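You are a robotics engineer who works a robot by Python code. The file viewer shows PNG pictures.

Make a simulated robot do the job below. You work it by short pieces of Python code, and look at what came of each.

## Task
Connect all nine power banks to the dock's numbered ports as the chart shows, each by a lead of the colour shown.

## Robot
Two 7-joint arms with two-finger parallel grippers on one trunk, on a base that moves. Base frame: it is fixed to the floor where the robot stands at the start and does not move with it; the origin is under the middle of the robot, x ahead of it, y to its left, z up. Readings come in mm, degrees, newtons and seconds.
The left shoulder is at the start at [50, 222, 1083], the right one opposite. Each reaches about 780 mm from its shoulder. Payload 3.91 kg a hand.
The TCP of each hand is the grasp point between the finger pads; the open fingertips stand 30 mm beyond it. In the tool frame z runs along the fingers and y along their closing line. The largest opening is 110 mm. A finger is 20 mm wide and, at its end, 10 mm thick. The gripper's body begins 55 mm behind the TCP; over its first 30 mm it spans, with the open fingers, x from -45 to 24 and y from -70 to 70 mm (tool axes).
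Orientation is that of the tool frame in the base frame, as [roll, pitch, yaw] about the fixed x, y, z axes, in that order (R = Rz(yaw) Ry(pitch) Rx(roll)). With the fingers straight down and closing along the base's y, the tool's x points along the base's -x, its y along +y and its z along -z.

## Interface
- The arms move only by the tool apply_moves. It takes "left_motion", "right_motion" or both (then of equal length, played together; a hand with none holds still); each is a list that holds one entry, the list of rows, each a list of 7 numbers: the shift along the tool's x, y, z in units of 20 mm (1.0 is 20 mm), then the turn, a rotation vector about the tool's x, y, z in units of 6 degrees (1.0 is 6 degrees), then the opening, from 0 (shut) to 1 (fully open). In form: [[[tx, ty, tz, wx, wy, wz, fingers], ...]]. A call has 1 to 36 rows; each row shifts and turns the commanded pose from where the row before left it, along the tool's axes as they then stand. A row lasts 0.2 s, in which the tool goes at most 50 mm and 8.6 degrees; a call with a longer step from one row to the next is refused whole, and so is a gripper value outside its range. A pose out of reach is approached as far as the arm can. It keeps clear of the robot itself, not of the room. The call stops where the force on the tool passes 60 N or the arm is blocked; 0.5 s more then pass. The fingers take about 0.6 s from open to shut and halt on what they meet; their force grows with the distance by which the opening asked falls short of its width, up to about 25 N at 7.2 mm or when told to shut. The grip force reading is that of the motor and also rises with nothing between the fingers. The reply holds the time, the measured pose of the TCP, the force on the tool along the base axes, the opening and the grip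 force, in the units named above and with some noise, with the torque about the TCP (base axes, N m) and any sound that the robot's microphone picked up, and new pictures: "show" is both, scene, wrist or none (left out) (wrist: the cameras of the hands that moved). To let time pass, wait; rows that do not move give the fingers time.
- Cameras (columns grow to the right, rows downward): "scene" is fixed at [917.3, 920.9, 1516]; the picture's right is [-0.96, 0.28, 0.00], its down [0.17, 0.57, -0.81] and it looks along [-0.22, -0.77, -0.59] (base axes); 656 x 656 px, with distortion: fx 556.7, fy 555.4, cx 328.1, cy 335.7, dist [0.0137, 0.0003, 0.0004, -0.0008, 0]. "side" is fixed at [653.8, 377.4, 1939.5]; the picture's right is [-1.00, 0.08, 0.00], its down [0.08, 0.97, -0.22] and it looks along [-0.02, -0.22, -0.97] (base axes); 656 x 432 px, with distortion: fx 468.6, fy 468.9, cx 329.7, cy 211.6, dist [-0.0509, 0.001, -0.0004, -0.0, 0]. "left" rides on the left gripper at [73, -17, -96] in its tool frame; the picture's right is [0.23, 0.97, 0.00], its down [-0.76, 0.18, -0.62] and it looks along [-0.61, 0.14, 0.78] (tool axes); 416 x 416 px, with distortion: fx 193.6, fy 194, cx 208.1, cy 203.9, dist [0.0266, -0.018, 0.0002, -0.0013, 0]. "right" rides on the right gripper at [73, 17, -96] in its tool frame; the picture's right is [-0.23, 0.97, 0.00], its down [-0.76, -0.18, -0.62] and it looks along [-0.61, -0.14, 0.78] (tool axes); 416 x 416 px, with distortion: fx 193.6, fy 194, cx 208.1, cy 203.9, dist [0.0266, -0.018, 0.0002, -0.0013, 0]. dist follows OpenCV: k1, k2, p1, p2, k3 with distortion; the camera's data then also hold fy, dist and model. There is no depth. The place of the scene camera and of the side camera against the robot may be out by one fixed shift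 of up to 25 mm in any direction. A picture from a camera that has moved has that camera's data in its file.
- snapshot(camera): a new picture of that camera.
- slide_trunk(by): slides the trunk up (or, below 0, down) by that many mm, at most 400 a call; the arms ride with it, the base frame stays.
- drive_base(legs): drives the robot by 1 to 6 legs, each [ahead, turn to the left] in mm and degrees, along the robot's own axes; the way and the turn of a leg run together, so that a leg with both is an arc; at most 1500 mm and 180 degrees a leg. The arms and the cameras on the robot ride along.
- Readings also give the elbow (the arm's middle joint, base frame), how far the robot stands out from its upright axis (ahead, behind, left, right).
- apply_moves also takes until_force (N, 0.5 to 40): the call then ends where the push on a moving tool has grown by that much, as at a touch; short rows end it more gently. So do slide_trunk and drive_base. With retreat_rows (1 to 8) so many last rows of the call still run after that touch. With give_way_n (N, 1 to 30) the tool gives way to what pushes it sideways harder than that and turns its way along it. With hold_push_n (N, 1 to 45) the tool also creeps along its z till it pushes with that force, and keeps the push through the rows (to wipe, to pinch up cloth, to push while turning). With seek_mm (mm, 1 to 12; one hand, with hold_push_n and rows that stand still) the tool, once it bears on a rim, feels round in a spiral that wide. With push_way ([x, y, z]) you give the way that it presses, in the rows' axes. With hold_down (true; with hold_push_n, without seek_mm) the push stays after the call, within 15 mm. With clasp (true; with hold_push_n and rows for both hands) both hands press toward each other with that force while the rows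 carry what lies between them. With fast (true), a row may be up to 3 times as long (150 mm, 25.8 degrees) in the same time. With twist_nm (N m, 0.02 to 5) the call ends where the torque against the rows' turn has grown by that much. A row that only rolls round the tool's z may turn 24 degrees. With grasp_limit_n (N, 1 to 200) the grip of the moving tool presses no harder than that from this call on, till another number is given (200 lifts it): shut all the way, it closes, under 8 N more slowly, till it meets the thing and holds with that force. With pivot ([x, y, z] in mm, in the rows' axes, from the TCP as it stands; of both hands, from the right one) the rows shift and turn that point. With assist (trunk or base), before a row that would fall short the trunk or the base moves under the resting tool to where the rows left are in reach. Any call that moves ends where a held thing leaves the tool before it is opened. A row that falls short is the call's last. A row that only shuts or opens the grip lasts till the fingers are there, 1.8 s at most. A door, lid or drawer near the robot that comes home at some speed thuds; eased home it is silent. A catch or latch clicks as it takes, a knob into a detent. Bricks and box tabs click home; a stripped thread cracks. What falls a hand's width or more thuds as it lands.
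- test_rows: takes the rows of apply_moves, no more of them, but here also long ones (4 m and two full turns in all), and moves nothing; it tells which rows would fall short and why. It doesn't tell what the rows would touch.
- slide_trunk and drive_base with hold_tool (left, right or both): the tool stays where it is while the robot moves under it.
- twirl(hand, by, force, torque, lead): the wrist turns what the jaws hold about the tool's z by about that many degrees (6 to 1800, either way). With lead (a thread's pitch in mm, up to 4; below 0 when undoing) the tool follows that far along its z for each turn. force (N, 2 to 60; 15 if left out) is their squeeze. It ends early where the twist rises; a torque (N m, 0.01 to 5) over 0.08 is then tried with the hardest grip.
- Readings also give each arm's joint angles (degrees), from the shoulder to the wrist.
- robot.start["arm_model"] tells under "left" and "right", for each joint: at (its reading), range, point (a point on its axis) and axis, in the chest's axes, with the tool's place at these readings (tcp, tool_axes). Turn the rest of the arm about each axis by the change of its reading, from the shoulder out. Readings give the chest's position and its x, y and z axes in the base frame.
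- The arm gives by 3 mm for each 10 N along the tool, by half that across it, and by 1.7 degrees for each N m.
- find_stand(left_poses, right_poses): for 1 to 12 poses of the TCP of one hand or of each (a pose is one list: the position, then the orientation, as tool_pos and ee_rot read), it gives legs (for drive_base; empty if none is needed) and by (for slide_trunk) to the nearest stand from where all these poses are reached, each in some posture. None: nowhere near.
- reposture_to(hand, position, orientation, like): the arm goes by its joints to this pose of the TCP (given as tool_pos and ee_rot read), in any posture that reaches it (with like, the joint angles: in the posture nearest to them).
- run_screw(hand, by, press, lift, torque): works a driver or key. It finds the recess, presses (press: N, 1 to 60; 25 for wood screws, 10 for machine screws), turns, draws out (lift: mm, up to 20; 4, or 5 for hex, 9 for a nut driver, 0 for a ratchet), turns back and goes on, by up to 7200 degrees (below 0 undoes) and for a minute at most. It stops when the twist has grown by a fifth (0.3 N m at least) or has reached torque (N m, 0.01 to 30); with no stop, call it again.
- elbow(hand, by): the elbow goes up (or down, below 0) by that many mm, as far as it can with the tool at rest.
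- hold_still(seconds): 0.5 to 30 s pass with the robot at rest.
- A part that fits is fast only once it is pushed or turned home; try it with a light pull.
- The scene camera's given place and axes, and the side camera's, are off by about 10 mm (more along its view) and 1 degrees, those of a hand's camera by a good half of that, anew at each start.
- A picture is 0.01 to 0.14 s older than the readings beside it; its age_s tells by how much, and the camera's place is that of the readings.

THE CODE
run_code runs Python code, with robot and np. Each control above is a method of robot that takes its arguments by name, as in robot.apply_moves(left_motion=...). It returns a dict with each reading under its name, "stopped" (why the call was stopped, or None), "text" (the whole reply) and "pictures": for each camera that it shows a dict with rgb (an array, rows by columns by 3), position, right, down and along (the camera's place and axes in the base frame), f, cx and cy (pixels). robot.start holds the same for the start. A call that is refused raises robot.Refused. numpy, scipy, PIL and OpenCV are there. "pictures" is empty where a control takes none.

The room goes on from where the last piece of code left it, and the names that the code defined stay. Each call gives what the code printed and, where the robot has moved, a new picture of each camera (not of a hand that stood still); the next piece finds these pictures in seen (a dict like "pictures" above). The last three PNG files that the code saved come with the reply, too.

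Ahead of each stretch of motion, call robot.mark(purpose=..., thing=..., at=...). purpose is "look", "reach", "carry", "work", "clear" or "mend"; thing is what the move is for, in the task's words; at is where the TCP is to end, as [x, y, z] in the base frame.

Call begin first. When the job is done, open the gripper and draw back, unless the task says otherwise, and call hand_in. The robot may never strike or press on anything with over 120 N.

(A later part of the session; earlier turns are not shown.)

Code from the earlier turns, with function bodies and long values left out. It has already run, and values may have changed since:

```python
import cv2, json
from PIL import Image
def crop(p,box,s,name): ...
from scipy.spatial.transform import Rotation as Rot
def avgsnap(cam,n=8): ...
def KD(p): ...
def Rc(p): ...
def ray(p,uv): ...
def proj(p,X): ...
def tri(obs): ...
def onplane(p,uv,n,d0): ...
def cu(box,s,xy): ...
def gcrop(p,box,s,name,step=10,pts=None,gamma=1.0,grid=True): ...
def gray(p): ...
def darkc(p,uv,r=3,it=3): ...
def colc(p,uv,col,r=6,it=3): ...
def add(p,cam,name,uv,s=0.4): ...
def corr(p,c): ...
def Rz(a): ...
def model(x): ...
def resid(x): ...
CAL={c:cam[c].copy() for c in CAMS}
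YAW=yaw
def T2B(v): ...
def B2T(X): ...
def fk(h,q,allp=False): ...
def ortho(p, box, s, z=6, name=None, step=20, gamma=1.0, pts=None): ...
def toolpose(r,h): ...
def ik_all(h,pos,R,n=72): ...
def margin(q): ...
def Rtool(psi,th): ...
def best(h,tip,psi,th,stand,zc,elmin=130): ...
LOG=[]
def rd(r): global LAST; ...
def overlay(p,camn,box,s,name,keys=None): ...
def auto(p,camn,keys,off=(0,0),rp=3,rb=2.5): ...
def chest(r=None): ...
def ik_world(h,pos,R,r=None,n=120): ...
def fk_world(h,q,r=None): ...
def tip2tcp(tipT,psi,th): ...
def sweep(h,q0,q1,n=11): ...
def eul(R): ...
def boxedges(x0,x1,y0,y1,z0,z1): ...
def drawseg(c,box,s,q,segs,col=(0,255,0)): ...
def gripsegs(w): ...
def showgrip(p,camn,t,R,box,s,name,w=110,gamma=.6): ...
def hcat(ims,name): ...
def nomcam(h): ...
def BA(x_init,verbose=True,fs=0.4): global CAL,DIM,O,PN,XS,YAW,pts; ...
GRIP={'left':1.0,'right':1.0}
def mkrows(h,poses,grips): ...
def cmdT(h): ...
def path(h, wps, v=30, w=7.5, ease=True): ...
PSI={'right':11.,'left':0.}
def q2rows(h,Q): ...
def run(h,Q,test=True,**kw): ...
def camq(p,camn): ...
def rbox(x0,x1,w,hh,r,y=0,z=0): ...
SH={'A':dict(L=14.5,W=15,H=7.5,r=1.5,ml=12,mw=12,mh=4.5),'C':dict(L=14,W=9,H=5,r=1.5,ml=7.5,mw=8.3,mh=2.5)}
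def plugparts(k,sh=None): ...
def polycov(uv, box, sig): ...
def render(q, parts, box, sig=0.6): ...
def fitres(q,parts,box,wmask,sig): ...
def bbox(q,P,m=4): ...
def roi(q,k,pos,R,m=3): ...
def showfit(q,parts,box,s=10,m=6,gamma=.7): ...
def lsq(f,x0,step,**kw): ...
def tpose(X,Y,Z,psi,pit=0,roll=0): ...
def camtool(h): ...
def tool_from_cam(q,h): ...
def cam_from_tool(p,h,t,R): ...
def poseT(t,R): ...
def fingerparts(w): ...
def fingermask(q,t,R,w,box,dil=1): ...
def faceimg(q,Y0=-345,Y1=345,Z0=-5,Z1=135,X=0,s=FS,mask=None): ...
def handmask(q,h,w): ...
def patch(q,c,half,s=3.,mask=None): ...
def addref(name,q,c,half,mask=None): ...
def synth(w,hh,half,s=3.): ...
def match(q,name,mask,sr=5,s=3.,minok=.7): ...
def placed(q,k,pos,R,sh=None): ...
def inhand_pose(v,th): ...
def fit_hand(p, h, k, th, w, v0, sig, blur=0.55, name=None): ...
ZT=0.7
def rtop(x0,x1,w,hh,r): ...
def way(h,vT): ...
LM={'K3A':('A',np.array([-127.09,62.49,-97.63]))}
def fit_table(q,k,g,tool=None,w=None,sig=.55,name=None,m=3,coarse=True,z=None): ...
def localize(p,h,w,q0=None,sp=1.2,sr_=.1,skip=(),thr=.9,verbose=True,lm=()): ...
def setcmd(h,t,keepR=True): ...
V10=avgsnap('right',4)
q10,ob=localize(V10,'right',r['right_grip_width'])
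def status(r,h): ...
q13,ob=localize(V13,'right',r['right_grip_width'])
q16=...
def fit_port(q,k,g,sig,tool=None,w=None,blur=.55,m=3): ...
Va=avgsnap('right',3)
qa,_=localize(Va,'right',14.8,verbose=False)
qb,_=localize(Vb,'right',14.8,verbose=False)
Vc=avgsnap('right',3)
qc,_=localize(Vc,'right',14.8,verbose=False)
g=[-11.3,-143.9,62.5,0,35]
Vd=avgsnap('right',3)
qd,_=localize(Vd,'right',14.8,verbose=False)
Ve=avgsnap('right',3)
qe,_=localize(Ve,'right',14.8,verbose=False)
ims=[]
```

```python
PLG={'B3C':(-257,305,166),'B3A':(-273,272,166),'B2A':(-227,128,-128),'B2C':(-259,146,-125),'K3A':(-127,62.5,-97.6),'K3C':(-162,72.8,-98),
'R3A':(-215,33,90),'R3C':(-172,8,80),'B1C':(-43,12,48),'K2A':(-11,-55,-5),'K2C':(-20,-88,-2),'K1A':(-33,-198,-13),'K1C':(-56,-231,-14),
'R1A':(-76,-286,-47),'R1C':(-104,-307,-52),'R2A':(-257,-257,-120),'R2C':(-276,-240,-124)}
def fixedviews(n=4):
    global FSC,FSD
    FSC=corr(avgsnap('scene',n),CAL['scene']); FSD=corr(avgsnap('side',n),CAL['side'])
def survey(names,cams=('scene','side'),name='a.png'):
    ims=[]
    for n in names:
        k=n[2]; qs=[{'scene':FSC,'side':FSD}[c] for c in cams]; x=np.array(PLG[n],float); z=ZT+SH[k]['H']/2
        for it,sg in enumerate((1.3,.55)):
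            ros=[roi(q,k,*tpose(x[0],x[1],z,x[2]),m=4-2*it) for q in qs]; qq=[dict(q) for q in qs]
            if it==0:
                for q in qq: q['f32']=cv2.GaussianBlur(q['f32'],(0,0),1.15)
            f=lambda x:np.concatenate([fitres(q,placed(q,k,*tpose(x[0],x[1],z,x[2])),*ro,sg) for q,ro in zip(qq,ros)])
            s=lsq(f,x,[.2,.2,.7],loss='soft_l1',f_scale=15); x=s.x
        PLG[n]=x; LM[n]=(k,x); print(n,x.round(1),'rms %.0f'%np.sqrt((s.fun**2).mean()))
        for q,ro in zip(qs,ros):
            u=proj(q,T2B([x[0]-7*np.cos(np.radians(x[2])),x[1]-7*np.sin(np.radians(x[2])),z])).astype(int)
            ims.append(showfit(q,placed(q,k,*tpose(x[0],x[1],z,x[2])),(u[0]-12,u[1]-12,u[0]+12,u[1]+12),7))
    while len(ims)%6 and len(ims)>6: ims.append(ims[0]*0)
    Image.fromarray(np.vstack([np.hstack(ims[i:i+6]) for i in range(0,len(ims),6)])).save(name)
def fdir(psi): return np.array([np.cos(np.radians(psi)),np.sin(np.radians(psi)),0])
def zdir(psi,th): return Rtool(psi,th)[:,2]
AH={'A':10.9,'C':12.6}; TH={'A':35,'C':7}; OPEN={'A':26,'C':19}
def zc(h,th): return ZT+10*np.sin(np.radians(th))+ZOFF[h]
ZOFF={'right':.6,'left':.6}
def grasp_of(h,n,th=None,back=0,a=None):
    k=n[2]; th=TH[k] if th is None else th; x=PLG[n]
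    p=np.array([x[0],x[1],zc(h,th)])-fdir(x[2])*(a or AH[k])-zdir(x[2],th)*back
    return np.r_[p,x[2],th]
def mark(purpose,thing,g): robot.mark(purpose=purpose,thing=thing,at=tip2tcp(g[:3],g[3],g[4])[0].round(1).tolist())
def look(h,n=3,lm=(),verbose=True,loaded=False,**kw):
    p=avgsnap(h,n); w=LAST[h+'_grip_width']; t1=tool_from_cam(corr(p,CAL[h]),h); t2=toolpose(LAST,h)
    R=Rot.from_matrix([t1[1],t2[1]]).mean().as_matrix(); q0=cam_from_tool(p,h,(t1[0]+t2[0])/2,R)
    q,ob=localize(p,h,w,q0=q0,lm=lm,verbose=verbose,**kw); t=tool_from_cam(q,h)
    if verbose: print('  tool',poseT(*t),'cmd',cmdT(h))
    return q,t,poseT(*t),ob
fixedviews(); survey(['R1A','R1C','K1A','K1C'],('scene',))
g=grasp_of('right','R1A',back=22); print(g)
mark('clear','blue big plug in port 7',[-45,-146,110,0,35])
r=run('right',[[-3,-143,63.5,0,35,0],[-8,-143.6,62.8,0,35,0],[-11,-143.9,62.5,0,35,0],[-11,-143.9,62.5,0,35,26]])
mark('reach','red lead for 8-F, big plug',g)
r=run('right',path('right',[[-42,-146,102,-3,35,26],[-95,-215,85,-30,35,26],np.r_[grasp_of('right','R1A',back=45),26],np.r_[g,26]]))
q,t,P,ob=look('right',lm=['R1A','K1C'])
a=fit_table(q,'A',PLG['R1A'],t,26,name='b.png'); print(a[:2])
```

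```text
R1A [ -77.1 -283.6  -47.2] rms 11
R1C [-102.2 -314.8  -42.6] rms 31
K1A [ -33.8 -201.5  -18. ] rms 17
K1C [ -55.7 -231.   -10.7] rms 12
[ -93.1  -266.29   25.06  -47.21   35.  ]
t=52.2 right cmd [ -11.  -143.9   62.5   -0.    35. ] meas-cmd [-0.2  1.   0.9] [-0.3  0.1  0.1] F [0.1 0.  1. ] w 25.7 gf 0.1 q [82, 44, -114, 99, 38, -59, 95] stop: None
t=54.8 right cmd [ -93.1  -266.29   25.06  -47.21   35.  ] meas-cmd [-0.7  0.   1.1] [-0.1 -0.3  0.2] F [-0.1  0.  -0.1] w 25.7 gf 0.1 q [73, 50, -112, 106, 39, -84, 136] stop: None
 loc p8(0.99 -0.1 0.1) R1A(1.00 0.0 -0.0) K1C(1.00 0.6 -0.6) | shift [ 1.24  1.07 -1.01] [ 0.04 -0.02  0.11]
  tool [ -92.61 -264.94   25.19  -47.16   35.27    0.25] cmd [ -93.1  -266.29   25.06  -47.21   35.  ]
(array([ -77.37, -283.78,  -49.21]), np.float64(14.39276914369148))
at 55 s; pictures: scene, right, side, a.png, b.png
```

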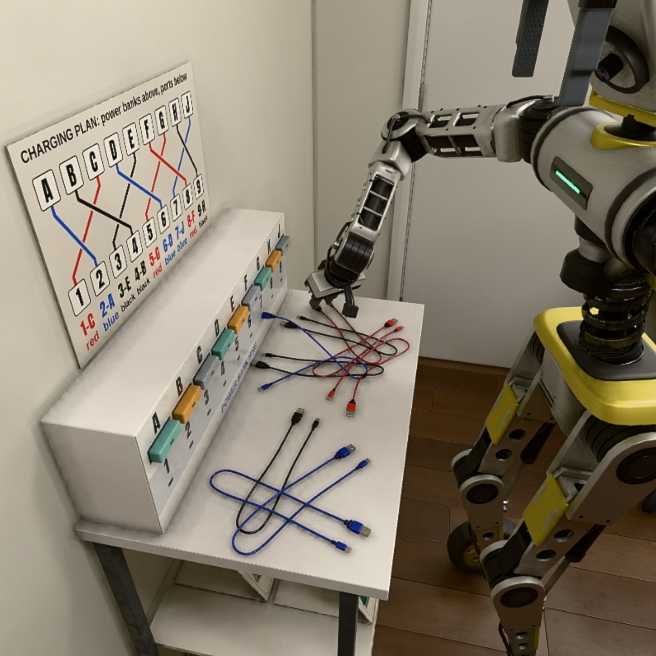

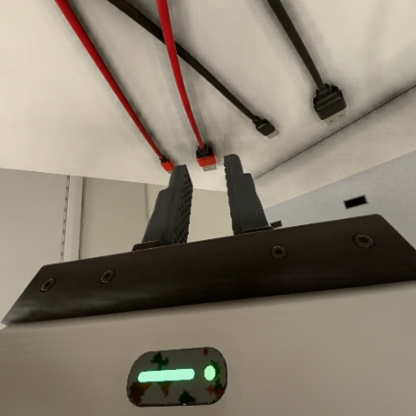

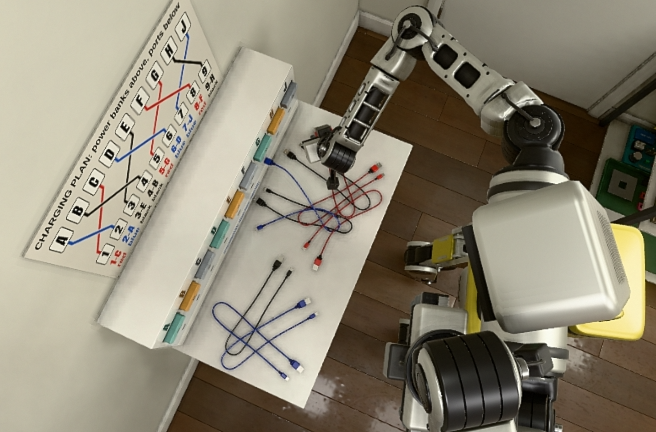

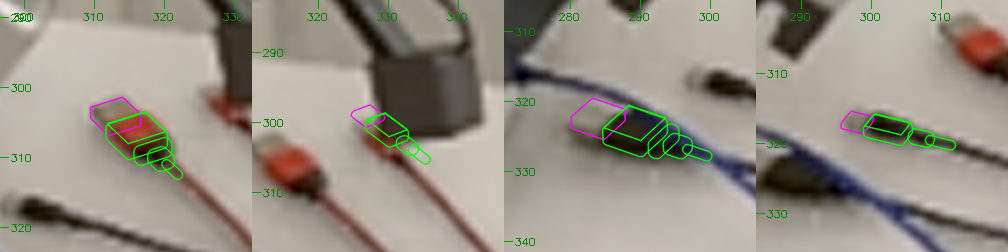

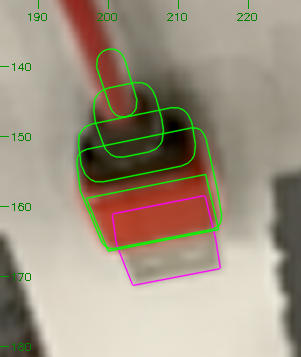

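```python
Y0={'right':-.4,'left':0.}
def bnom(h,k,th): return ZT+SH[k]['H']/2-zc(h,th)
def touchdown(h,n,q,t,th=None,a=None,refit=True,press=.7,w=None):
    k=n[2]; th=TH[k] if th is None else th; w=w or OPEN[k]
    if refit:
        x=fit_table(q,k,PLG[n],t,LAST[h+'_grip_width'])[0]; print('  refit',x); PLG[n]=np.r_[x[:2],PLG[n][2]+.3*(x[2]+1-PLG[n][2])]
    setcmd(h,t); g=grasp_of(h,n,th,a=a); g[:3]-=Y0[h]*fdir(g[3]+90); g[3]+=360*np.round((PSI[h]-g[3])/360)
    c=cmdT(h); c[3]=PSI[h]; e=g+[0,0,1.5,0,0]; m=max(2,int(np.ceil(np.linalg.norm(e[:3]-c[:3])/8)))
    Q=[np.r_[c+(e-c)*(1-(1-i/m)**1.5),w] for i in range(1,m+1)]+[np.r_[g+[0,0,.2,0,0],w]]+[np.r_[g-[0,0,press,0,0],w]]*3
    r=run(h,Q); p=avgsnap(h,3); Fz=(np.array(r[h+'_mean force']))[2]
    v,im=fit_hand(p,h,k,th,r[h+'_grip_width'],[a or AH[k],Y0[h],bnom(h,k,th),0,0],[3,2,.02,.02,3]); print('  in hand',v,'Fz',Fz)
    return v,Fz,im
def grab(h,k,v,Fz,a=None,dz=None):
    c=cmdT(h); c[3]=PSI[h]; th=c[4]; d=fdir(c[3])*(v[0]-(a or AH[k]))+fdir(c[3]+90)*(v[1]-Y0[h]); d[2]=np.clip((Fz-1.5)/2.5,-.8,1.5) if dz is None else dz
    g=np.r_[c[:3]+d,c[3:]]; print('  shift',d.round(2))
    r=run(h,[np.r_[g,SH[k]['W']+4],np.r_[g,0],np.r_[g,0],np.r_[g,0]]); p=avgsnap(h,3)
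    v,im=fit_hand(p,h,k,th,r[h+'_grip_width'],[a or AH[k],Y0[h],bnom(h,k,th),0,0],[3,.3,.02,.02,.3]); print('  held',v)
    HELD[h]=dict(k=k,v=v,th=th,pic=p); return v,im
HELD={}
v,Fz,im=touchdown('right','R1A',q,t); Image.fromarray(im).save('a.png')
```

```text
refit [ -77.37 -283.77  -49.22]
t=56.2 right cmd [ -84.43 -275.47    6.34  -47.51   35.  ] meas-cmd [-0.9 -0.4  1.6] [-0.1 -0.3 -0. ] F [-0.3 -0.5  0.3] w 25.7 gf 0.1 q [71, 50, -112, 101, 38, -80, 135] stop: None
  in hand [10.96 -1.31 -3.1   0.01 -0.14] Fz 0.28
at 56 s; pictures: scene, right, side, a.png
```

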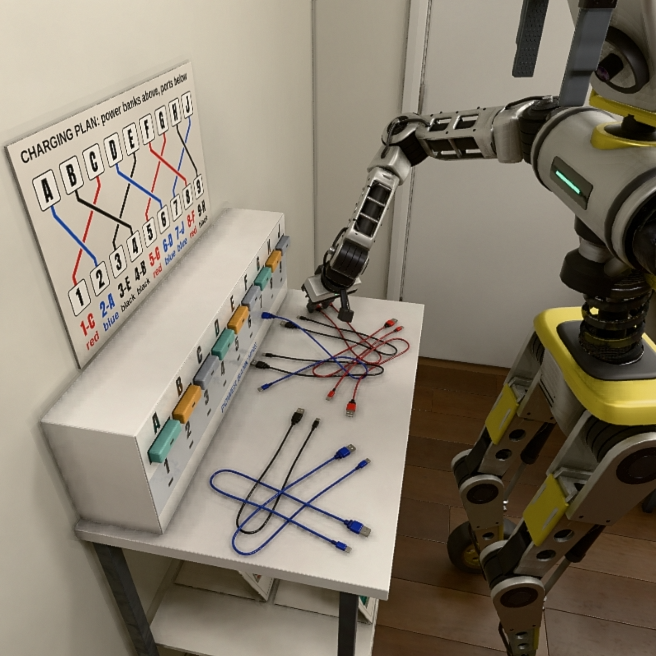

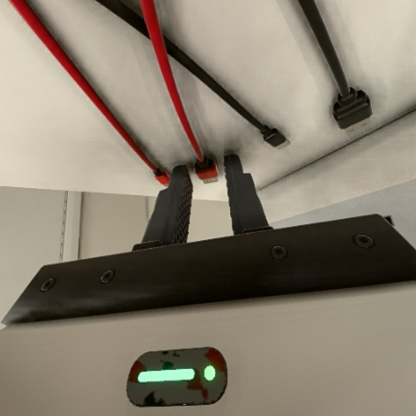

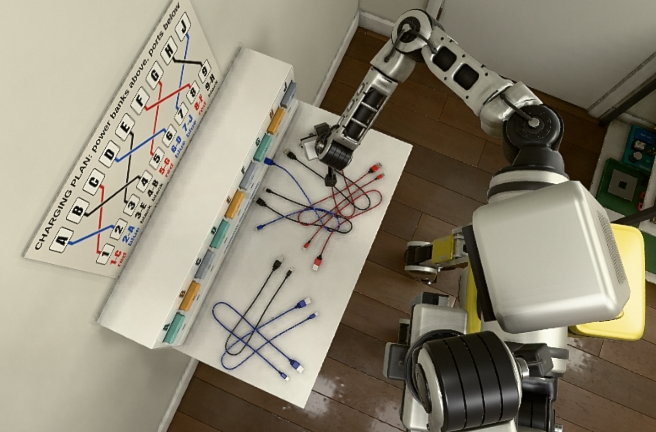

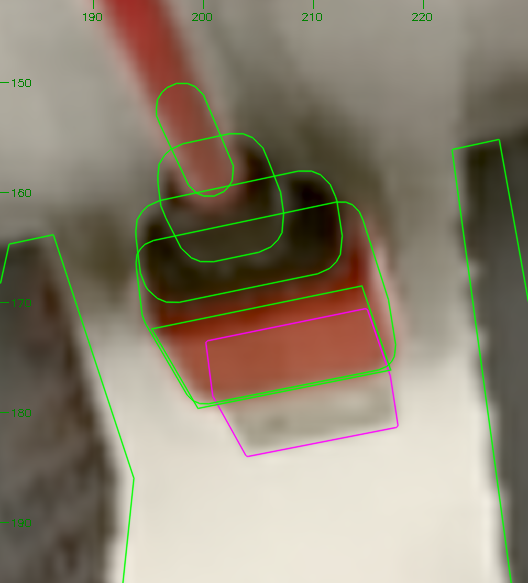

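```python
def settle(h,k,v,dz=-1.0,a=None,w=None):
    c=cmdT(h); c[3]=PSI[h]; th=c[4]; g=np.r_[c[:3]+[0,0,dz]+fdir(c[3]+90)*(v[1]-Y0[h]),c[3:],w or GRIP[h]*110]
    r=run(h,[g]*3); p=avgsnap(h,3); Fz=(np.array(r[h+'_mean force']))[2]
    v,im=fit_hand(p,h,k,th,r[h+'_grip_width'],[a or AH[k],Y0[h],bnom(h,k,th),0,0],[3,2,.02,.02,3]); print('  in hand',v,'Fz',Fz)
    return v,Fz,im
v,Fz,im=settle('right','A',v)
if Fz>0.8:
    v,im2=grab('right','A',v,Fz); hcat([im,im2],'a.png')
```

```text
t=56.9 right cmd [ -85.1  -276.08    5.34  -47.51   35.  ] meas-cmd [-0.4  0.2  2.6] [-0.1 -0.4  0.1] F [ 1.8 -0.2  2.5] w 25.6 gf 0.1 q [71, 50, -112, 101, 38, -80, 135] stop: None
  in hand [10.79 -1.24 -3.1   0.01  0.02] Fz 2.46
  shift [-0.7  -0.49  0.38]
t=58.6 right cmd [ -85.8  -276.56    5.72  -47.51   35.  ] meas-cmd [ 0.5 -1.8  2.5] [-0.1 -0.   0.2] F [-0.   0.1 -0.3] w 15.3 gf 25.0 q [73, 50, -114, 102, 39, -80, 135] stop: None
  held [11.61 -0.64 -3.09  0.   -0.09]
at 59 s; pictures: scene, right, side, a.png
```

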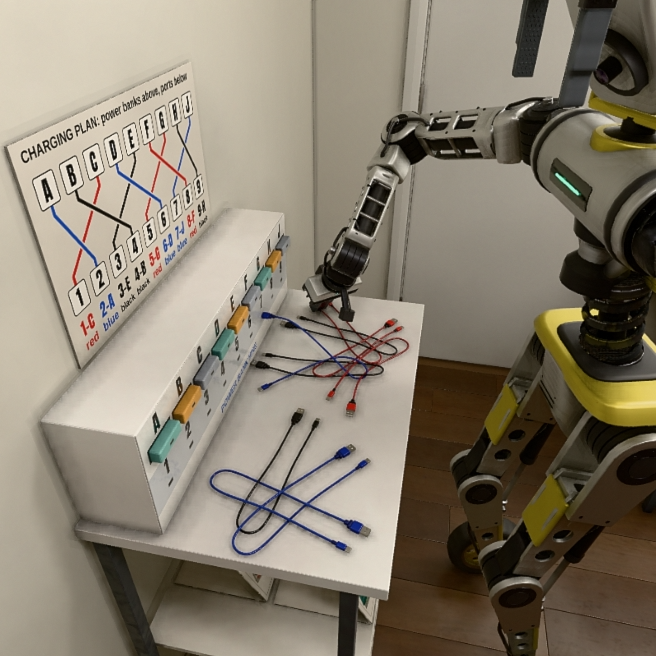

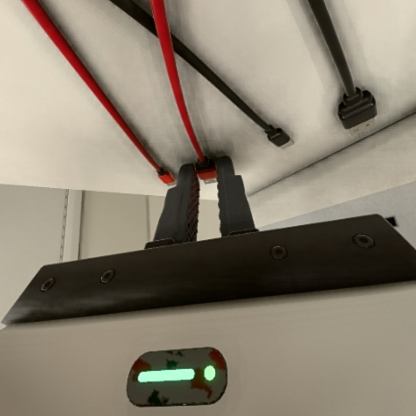

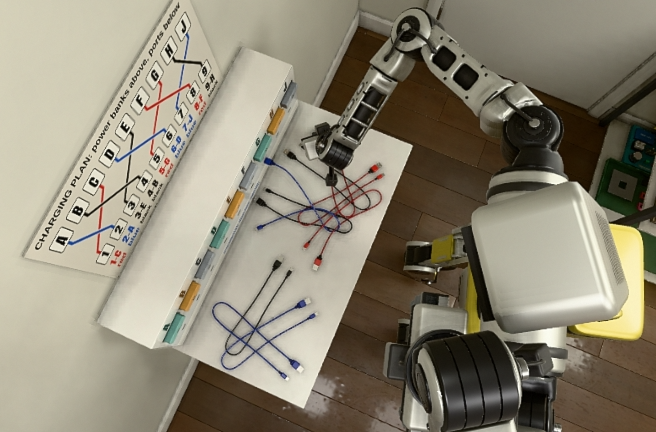

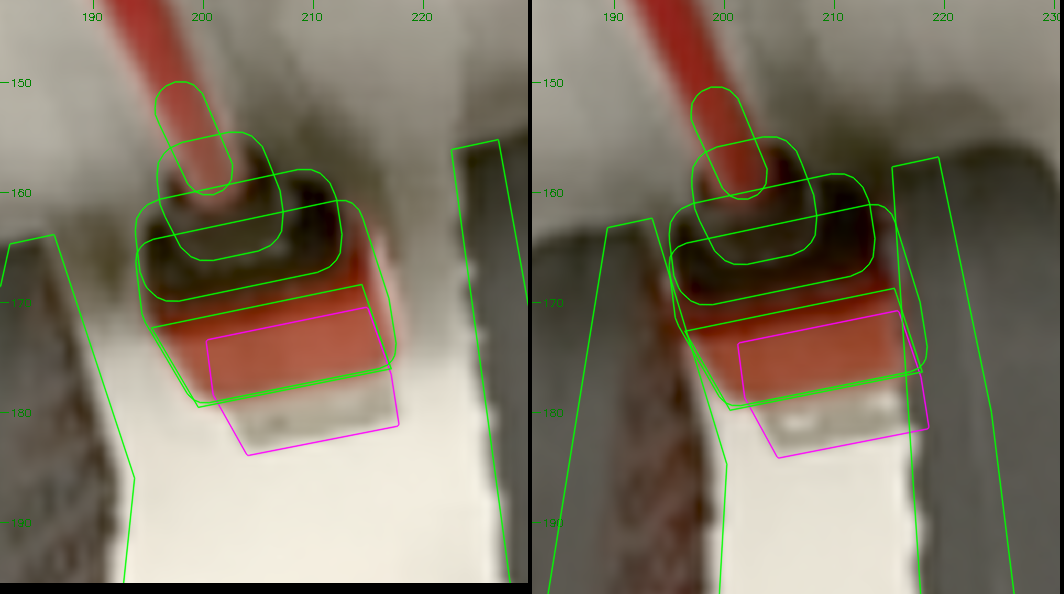

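```python
BP={'right':.55,'left':.55}
def sock(name):
    if name.isdigit(): return np.array([0,(5-int(name))*72,60.])
    return np.array([-16,(4-'ABCDEFGHJ'.index(name))*72,145.])
def seat_pose(h,name,gap=0.):
    H=HELD[h]; s=sock(name); v=H['v']; return np.array([s[0]-gap-v[0],s[1]-Y0[h],s[2]-v[2]-BP[h],0,H['th']])
def pre_pose(h,name,d=9): return seat_pose(h,name,SH[HELD[h]['k']]['ml']+d)
def carry(h,name,via,thing,v=24,**kw):
    tg=pre_pose(h,name); mark('carry',thing,tg)
    return run(h,path(h,[np.r_[a,0] for a in via]+[np.r_[tg,0]],v=v,**kw))
def check(h,name,**kw):
    q,t,P,ob=look(h,4,**kw); H=HELD[h]; k=H['k']; w=LAST[h+'_grip_width']
    v1,im1=fit_hand(q,h,k,H['th'],w,H['v'],[3,.3,.02,.02,.3]); v2,im2=fit_hand(q,h,k,H['th'],w,H['v'],[.3,.3,.3,6,.3]); print('  held was',H['v'],'now',v1,v2)
    s=sock(name); hw,hh=(6.7,2.8) if k=='A' else (4.8,1.8)
    b=(180,142,236,202); c=gcrop(q,b,9,None,gamma=.6); c0=gcrop(H['pic'],b,9,None,gamma=.6)
    C=[T2B(s+[0,a*hw,e*hh]) for a,e in((1,1),(1,-1),(-1,-1),(-1,1))]
    for X in C:
        u=(proj(q,X)-b[:2]+.5)*9-.5; cv2.circle(c,(int(u[0]),int(u[1])),2,(0,255,0),-1)
    hcat([c0,c,im2],'a.png'); print('  off',(P[:5]-pre_pose(h,name)).round(2))
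    return q,t,P,ob
r=carry('right','8',[[-90,-270,35,-40,35],[-62,-232,62,-12,35]],'red lead, big plug to port 8')
q,t,P,ob=check('right','8')
```

```text
t=60.6 right cmd [ -32.61 -215.6    62.54   -0.     35.  ] meas-cmd [-0.8  1.3  3.2] [ 0.  -0.   0.1] F [-0.2  0.1 -0.2] w 15.4 gf 25.0 q [85, 57, -119, 108, 34, -55, 94] stop: None
 loc t5(0.96 0.3 -0.1) t6(0.94 0.3 -0.1) p6(0.99 -0.2 0.0) p9(0.99 0.0 0.0) | shift [ 0.18 -0.62 -0.82] [ 0.06 -0.   -0.  ]
  tool [ -32.81 -215.31   64.84    0.13   34.9    -0.  ] cmd [ -32.61 -215.6    62.54   -0.     35.  ]
  held was [11.61 -0.64 -3.09  0.   -0.09] now [11.91 -0.8  -3.08  0.   -0.3 ] [11.63 -0.77 -2.96 -1.03 -0.52]
  off [-0.2   0.29  2.3   0.13 -0.1 ]
at 61 s; pictures: scene, right, side, a.png
```

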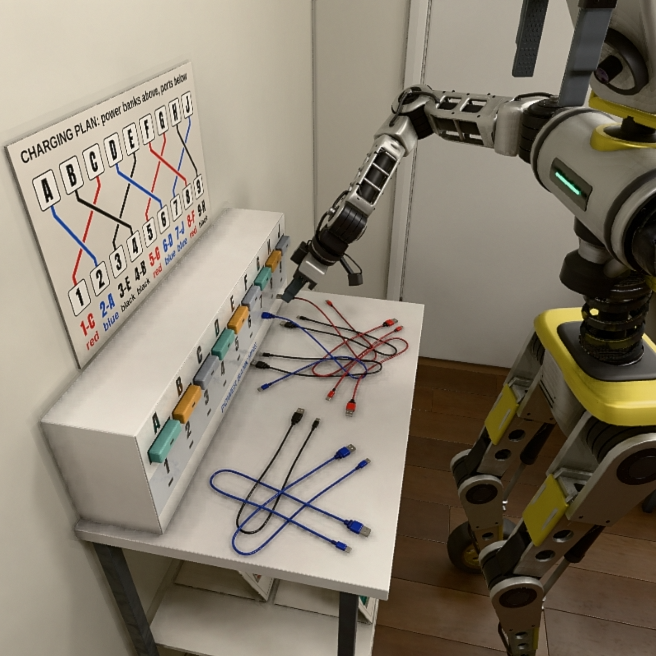

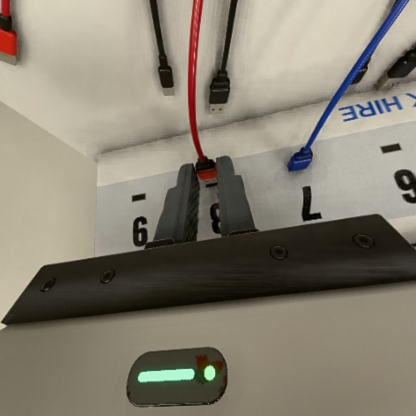

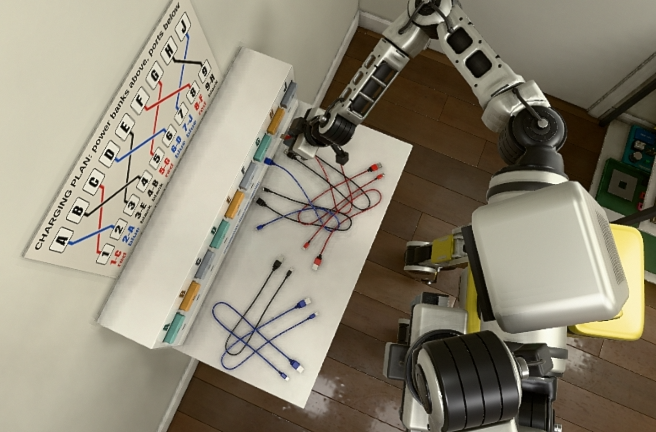

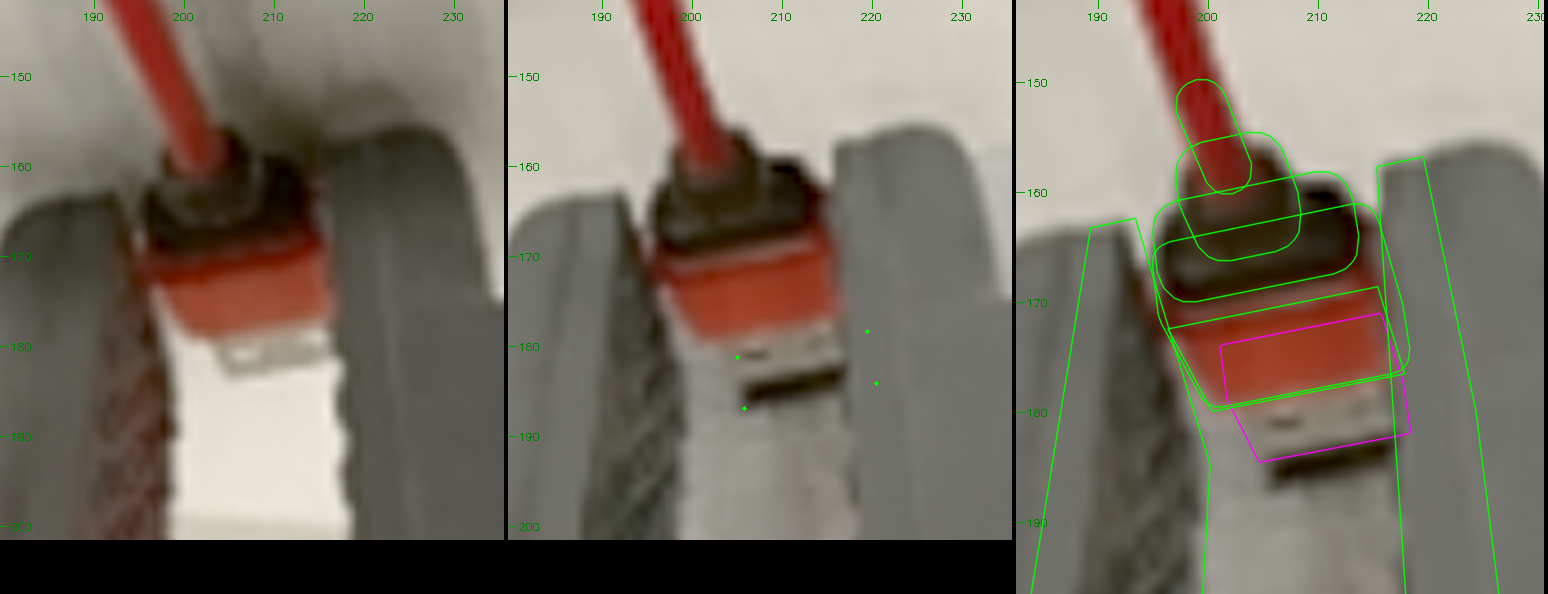

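```python
def addrefs(q,h,ks,kind='d'):
    m=handmask(q,h,LAST[h+'_grip_width'] if kind else 15); out=[]
    for k in ks:
        for c,half in (((0,(5-k)*72,92.5),(10,16)),((0,(5-k)*72,88),(10,12))):
            if addref('d%d'%k,q,c,half,m): out.append((k,half)); break
    return out
print(addrefs(q10,'right',[6,9]),addrefs(q,'right',[7]))
def near(h,name,t,d=2.5):
    setcmd(h,t); c=cmdT(h); g=pre_pose(h,name,d); g[3:]+=c[3:]-poseT(*t)[3:5]; g[3:]=np.clip(g[3:],c[3:]-.4,c[3:]+.4); mark('carry','plug to socket '+name,g)
    m=c.copy(); m[0]+=(g[0]-c[0])*.45; m[1:]=c[1:]+(g[1:]-c[1:])*.8; m2=g.copy(); m2[0]-=1
    r=run(h,[np.r_[m,0],np.r_[m2,0],np.r_[g,0]]); q,t,P,ob=look(h,3); print('  off',(P[:5]-pre_pose(h,name,d)).round(2)); return q,t,P
def enter(h,name,t,depth=4.5,F=6):
    setcmd(h,t); c=cmdT(h); g=pre_pose(h,name,-depth); g[3:]=c[3:]; mark('work','push plug into socket '+name,seat_pose(h,name))
    n=int(np.ceil((g[0]-c[0])/1.2)); Q=[np.r_[c[0]+(g[0]-c[0])*i/n,g[1:],0] for i in range(1,n+1)]
    r=run(h,Q,until_force=F); q,t,P,ob=look(h,3,verbose=False); dep=P[0]-pre_pose(h,name,0)[0]
    print('  depth %.1f'%dep,'tool',P); return q,t,P,dep
def press(h,name,over=10,step=2.,ky=0.,kz=.1):
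    c=cmdT(h); g=seat_pose(h,name); x1=g[0]+over; n=int(np.ceil((x1-c[0])/step)); mark('work','press plug home in socket '+name,g)
    Q=[np.r_[c[0]+(x1-c[0])*i/n,c[1]+ky*over*i/n,c[2]+kz*over*i/n,c[3:],0] for i in range(1,n+1)]; Q+=[Q[-1]]*2
    r=run(h,Q); q,t,P,ob=look(h,3,verbose=False); print('  gap %.2f'%(g[0]-P[0]),'tool',P); return q,t,P,r
q,t,P=near('right','8',t)
if np.abs(P[1:3]-pre_pose('right','8')[1:3]).max()<1.0:
    q,t,P,dep=enter('right','8',t)
    gcrop(q,(180,142,236,202),9,'a.png',gamma=.6)
```

```text
[(6, (10, 12)), (9, (10, 12))] [(7, (10, 12))]
t=61.4 right cmd [ -26.11 -215.6    62.54   -0.13   35.1 ] meas-cmd [-0.3  0.3 -0.9] [0.1 0.2 0.2] F [ 0.2 -0.6  0.6] w 15.4 gf 24.6 q [84, 57, -118, 106, 34, -54, 94] stop: None
 loc t5(0.95 0.3 -0.1) t6(0.93 0.3 -0.1) p6(0.99 -0.2 0.0) p9(1.00 0.0 0.1) d9(0.99 0.0 0.0) d7(0.99 0.0 -0.0) | shift [ 0.52 -0.18 -0.4 ] [ 0.05  0.01 -0.07]
  tool [ -26.65 -215.66   61.25    0.13   34.9     0.03] cmd [ -26.11 -215.6    62.54   -0.13   35.1 ]
  off [-0.55 -0.06 -1.28  0.13 -0.1 ]
at 61 s; pictures: scene, right, side
```

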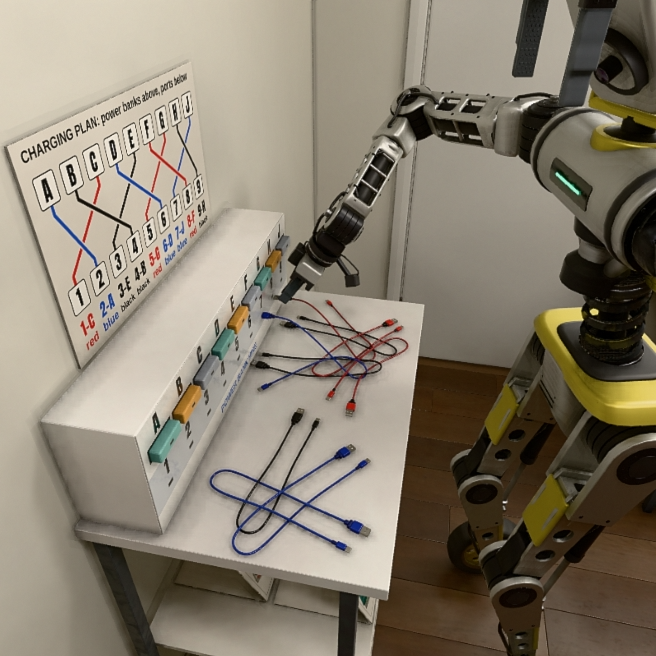

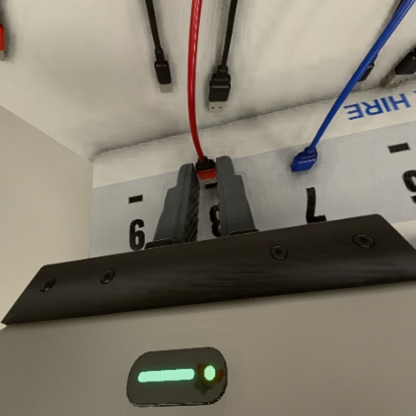

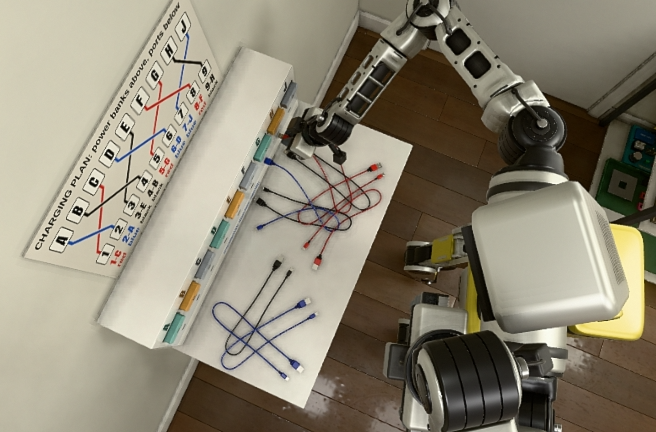

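```python
for l in LOG[-8:]: print(l['time'],l['chest position'],l['trunk travel left (down, up)'],l['right_joint angles'])
r=rd(robot.hold_still(seconds=0.6)); status(r,'right'); q,t,P,ob=look('right',3)
print(r['chest position'],r['right_joint angles'])
```

```text
51.1 [281.7, 346.6, 1222.2] [-462.0, 21.0] [82.6, 42.7, -114.4, 97.5, 41.1, -58.8, 93.7]
52.2 [285.1, 346.4, 1221.8] [-462.0, 21.0] [81.8, 43.5, -114.2, 98.9, 37.9, -59.0, 95.4]
54.8 [285.1, 346.4, 1221.6] [-462.0, 21.0] [73.0, 49.8, -112.4, 105.6, 39.4, -83.6, 135.7]
56.2 [285.1, 346.4, 1221.6] [-462.0, 21.0] [70.9, 49.5, -112.5, 101.2, 38.3, -80.2, 134.8]
56.9 [285.1, 346.4, 1221.6] [-462.0, 21.0] [70.9, 49.5, -112.5, 101.3, 38.1, -80.3, 135.0]
58.6 [284.2, 346.3, 1219.6] [-462.0, 21.0] [72.8, 49.5, -114.5, 101.9, 39.3, -79.9, 135.3]
60.6 [284.4, 347.0, 1220.4] [-462.0, 21.0] [84.6, 57.4, -118.7, 108.3, 33.7, -54.9, 94.1]
61.4 [284.5, 346.9, 1220.4] [-462.0, 21.0] [84.1, 56.7, -118.5, 106.5, 34.1, -53.9, 93.6]
t=62.0 right cmd [ -26.11 -215.6    62.54   -0.13   35.1 ] meas-cmd [-0.5  0.2 -0.7] [0.1 0.1 0.2] F [-0.1 -0.3 -0.1] w 15.4 gf 24.9 q [84, 57, -118, 106, 34, -54, 94] stop: None
 loc t5(0.95 0.3 -0.1) t6(0.93 0.3 -0.1) p6(0.99 -0.2 0.0) p9(1.00 -0.0 0.1) d9(0.99 0.0 0.0) d7(1.00 0.0 -0.0) | shift [ 0.56 -0.15 -0.44] [ 0.05 -0.   -0.06]
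  tool [ -26.77 -215.78   61.39    0.1    34.96    0.03] cmd [ -26.11 -215.6    62.54   -0.13   35.1 ]
[284.4, 347.0, 1220.4] [84.1, 56.7, -118.5, 106.5, 34.1, -53.9, 93.6]
at 62 s; pictures: scene, side
```

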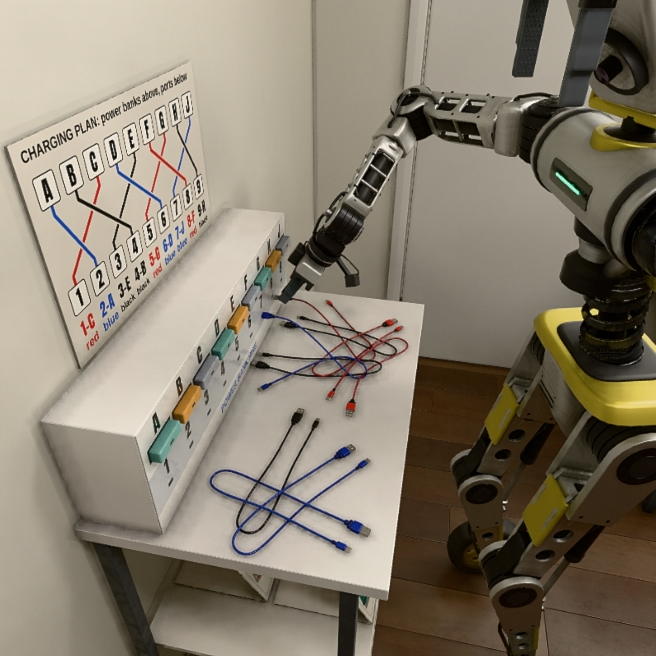

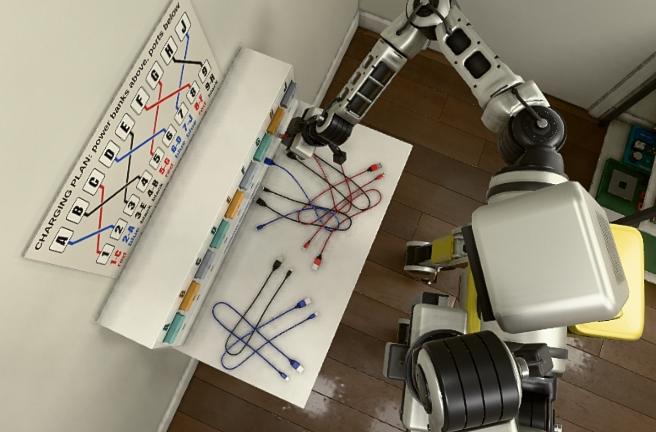

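```python
q,t,P,dep=enter('right','8',t)
a=gcrop(q,(180,142,236,202),9,None,gamma=.6)
if dep>2:
    q,t,P,r=press('right','8',over=9)
    hcat([a,gcrop(q,(180,142,236,202),9,None,gamma=.6)],'a.png')
else: Image.fromarray(a).save('a.png')
```

```text
t=63.9 right cmd [ -21.67 -215.31   64.65    0.09   35.  ] meas-cmd [0. 0. 0.] [0. 0. 0.] F [-0.3 -0.6  0.5] w 15.4 gf 25.1 q [84, 56, -118, 105, 35, -54, 93] stop: stopped in row 7 (right hand): the force on the tool changed by as much as was asked; the commanded pose now lies on the row's line, as far along as the tool got
  > stopped in row 7 (right hand): the force on the tool changed by as much as was asked; the commanded pose now lies on the row's line, as far along as the tool got
  depth 2.3 tool [ -21.29 -215.56   63.13    0.09   34.95    0.02]
t=66.3 right cmd [  -2.61 -215.31   65.55    0.09   35.  ] meas-cmd [-8.8  0.1 -1.4] [-0.2  0.5  0.3] F [-15.3  -0.1   3.1] w 15.4 gf 25.1 q [84, 55, -118, 102, 38, -52, 90] stop: None
  > heard: snap
  gap -0.91 tool [ -10.7  -215.71   63.08    0.3    34.48   -0.22]
at 66 s; pictures: scene, right, side, a.png
```

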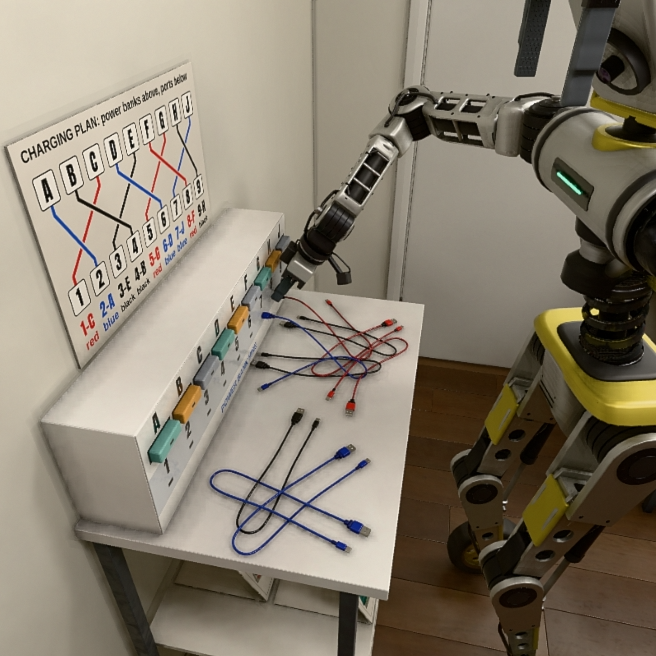

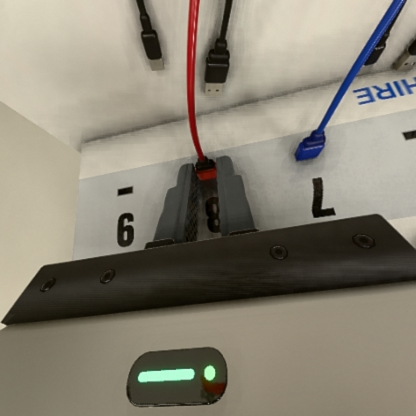

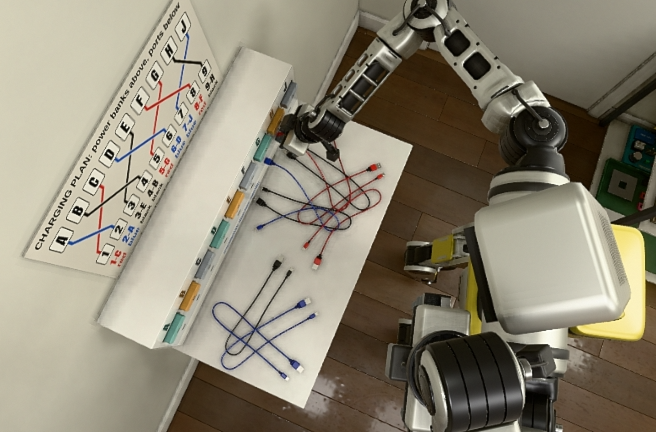

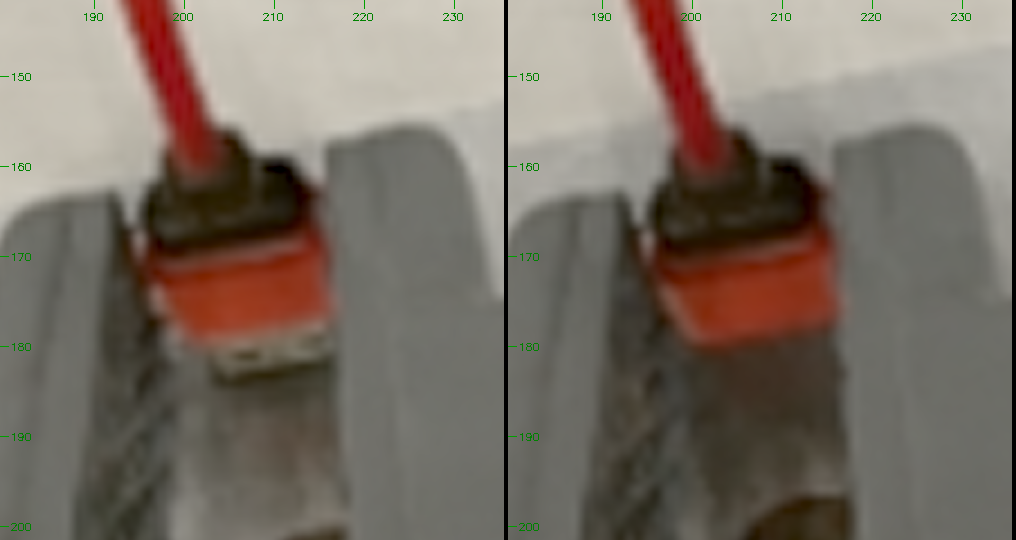

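```python
BP={'right':.25,'left':.25}
def tug(h,r,P,pull=2.0):
    F=np.array(r[h+'_mean force'])@Rz(YAW); c=cmdT(h); e=c.copy(); e[0]+=F[0]/1.8-pull; e[2]-=0.1*(c[0]-e[0]-pull)*.5
    n=max(2,int(np.ceil((c[0]-e[0])/4))); Q=[np.r_[c+(e-c)*i/n,0] for i in range(1,n+1)]+[np.r_[e,0]]*2
    r=run(h,Q); q,t,P2,ob=look(h,3,verbose=False); print('  moved under pull %.2f'%(P2[0]-P[0]),P2); return q,t,P2
def leave(h,t,thing,w=26,back=50):
    # returns the first waypoints of the way out; opens the fingers first
    c=cmdT(h); mark('clear',thing,np.r_[c[:3]-zdir(c[3],c[4])*back,c[3:]])
    r=run(h,[np.r_[c,w]],show='none'); return np.r_[c[:3]-zdir(c[3],c[4])*back,c[3:],w]
q,t,P=tug('right',r,P)
ims=[]
for n,g in (('K1A',(-33,-198,-13)),('K1C',(-56,-231,-11))):
    a=fit_table(q,n[2],g); PLG[n]=a[0]; LM[n]=(n[2],a[0]); print(n,a[:2]); ims.append(a[2])
hcat(ims,'a.png')
fixedviews(3); gcrop(FSC,(250,270,420,400),7,'b.png',gamma=.8)
for a,b in [((192,100),(305,300)),((194,40),(318,310))]:
    pass
```

```text
t=67.4 right cmd [ -13.09 -215.31   65.13    0.09   35.  ] meas-cmd [ 1.3 -1.2 -1.2] [-0.2 -0.5 -0. ] F [ 5.3  1.8 -3.6] w 15.4 gf 25.3 q [84, 56, -117, 104, 35, -53, 92] stop: None
  moved under pull -0.09 [ -10.79 -215.65   62.83    0.19   35.5    -0.19]
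K1A (array([ -30.49, -199.47,  -17.69]), np.float64(13.34556289484643))
K1C (array([ -55.36, -232.67,   -9.99]), np.float64(10.061460570793821))
at 67 s; pictures: scene, left, side, a.png, b.png
```

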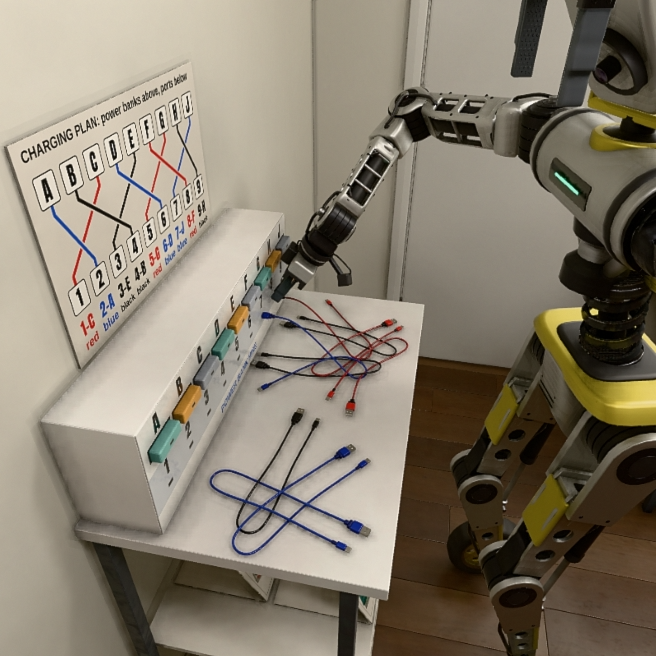

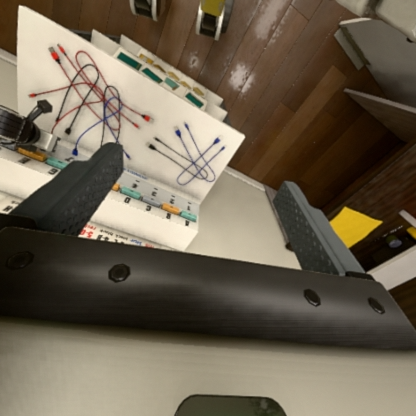

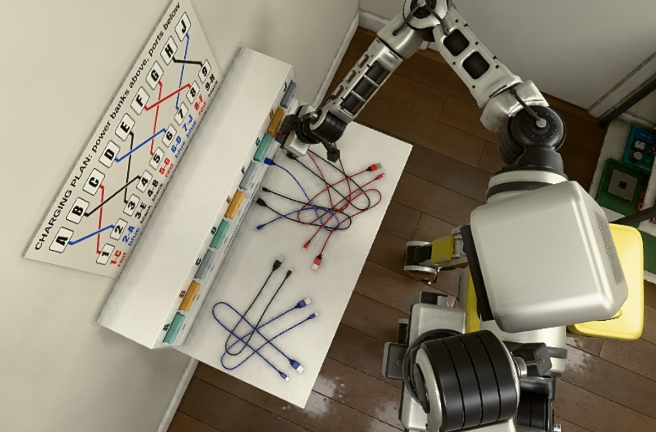

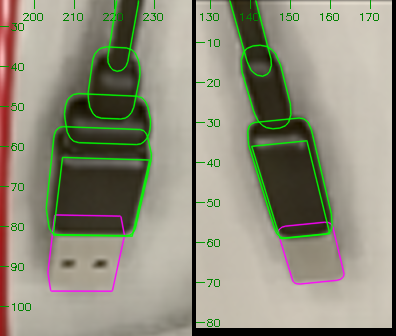

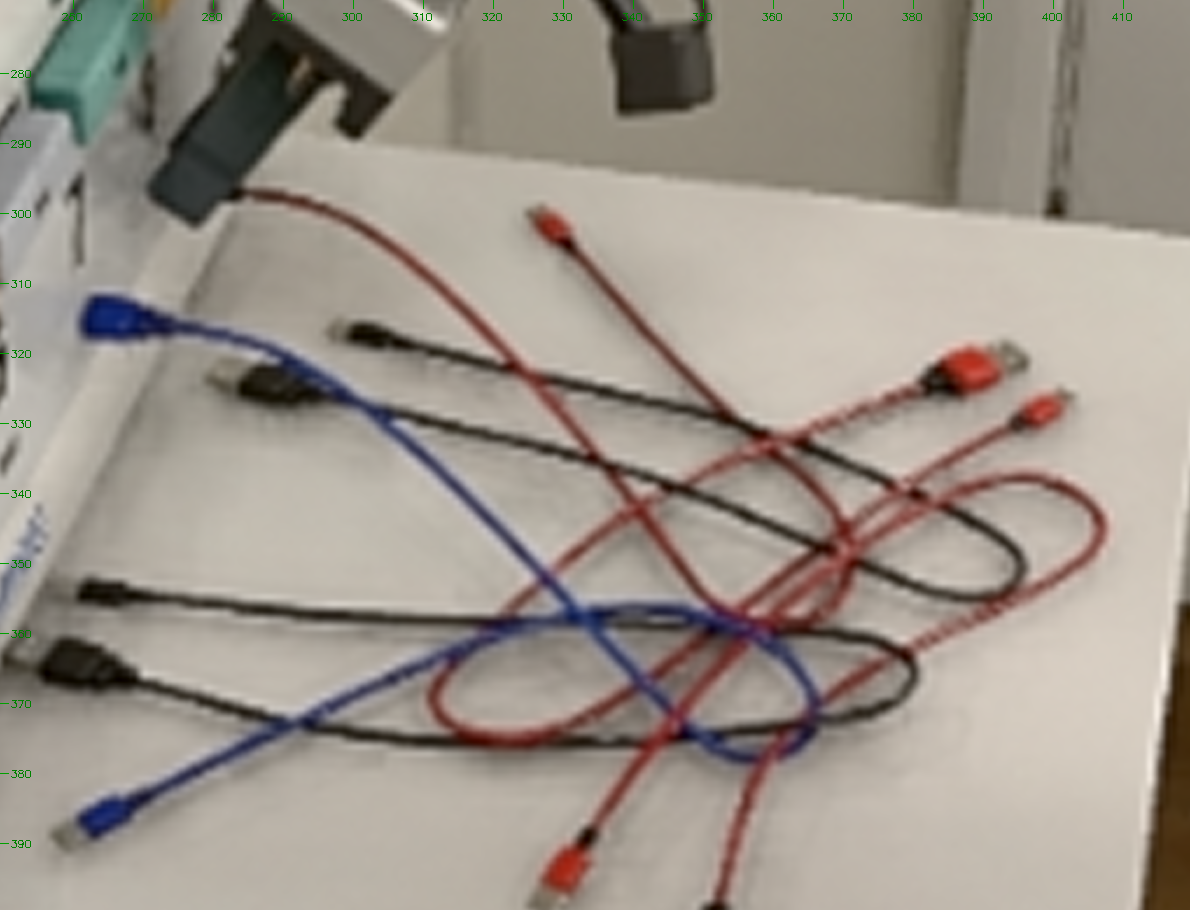

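```python
def cable3d(q1,poly,q2,uvs):
    poly=np.array(poly,float); d=np.r_[0,np.cumsum(np.linalg.norm(np.diff(poly,axis=0),axis=1))]; u=np.arange(0,d[-1],.25)
    Pl=np.c_[np.interp(u,d,poly[:,0]),np.interp(u,d,poly[:,1])]; D=ray(q1,Pl); out=[]
    for uv in uvs:
        e=ray(q2,uv); n=np.cross(D,e); n/=np.linalg.norm(n,axis=1)[:,None]; dist=np.abs(n@(q2['position']-q1['position'])); i=dist.argmin()
        out.append(np.r_[B2T(tri([(q1,Pl[i]),(q2,uv)])[0]),dist[i]])
    return np.array(out)
im=q['f32']; red=im[...,0]-im[...,1]
poly=[]
for v_ in range(150,0,-10):
    w=np.clip(red[v_,180:210]-50,0,None); poly.append((180+(w*np.arange(30)).sum()/w.sum(),v_))
print(np.round(poly,1).tolist())
print(cable3d(q,poly,FSC,[(290,297.7),(295,299),(300,301.5),(305,305),(310,309),(315,313.5),(320,319)]))
print(grasp_of('right','K1A'),grasp_of('right','K1A',back=60))
```

```text
[[198.4, 150.0], [195.1, 140.0], [192.8, 130.0], [191.4, 120.0], [190.4, 110.0], [189.9, 100.0], [189.6, 90.0], [189.5, 80.0], [189.4, 70.0], [189.7, 60.0], [190.0, 50.0], [190.1, 40.0], [190.8, 30.0], [191.5, 20.0], [192.3, 10.0]]
[[ -40.22 -215.58   61.26    0.  ]
 [ -51.22 -215.     59.87    0.01]
 [ -62.44 -213.29   56.19    0.04]
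 [ -73.95 -210.12   51.      0.04]
 [ -85.67 -205.96   45.23    0.03]
 [ -94.95 -202.39   39.37    5.39]
 [ -99.59 -201.35   32.13   20.67]]
[ -40.88 -196.16    7.04  -17.69   35.  ] [ -73.66 -185.7    56.18  -17.69   35.  ]
at 67 s; pictures: none, as the robot has not moved
```

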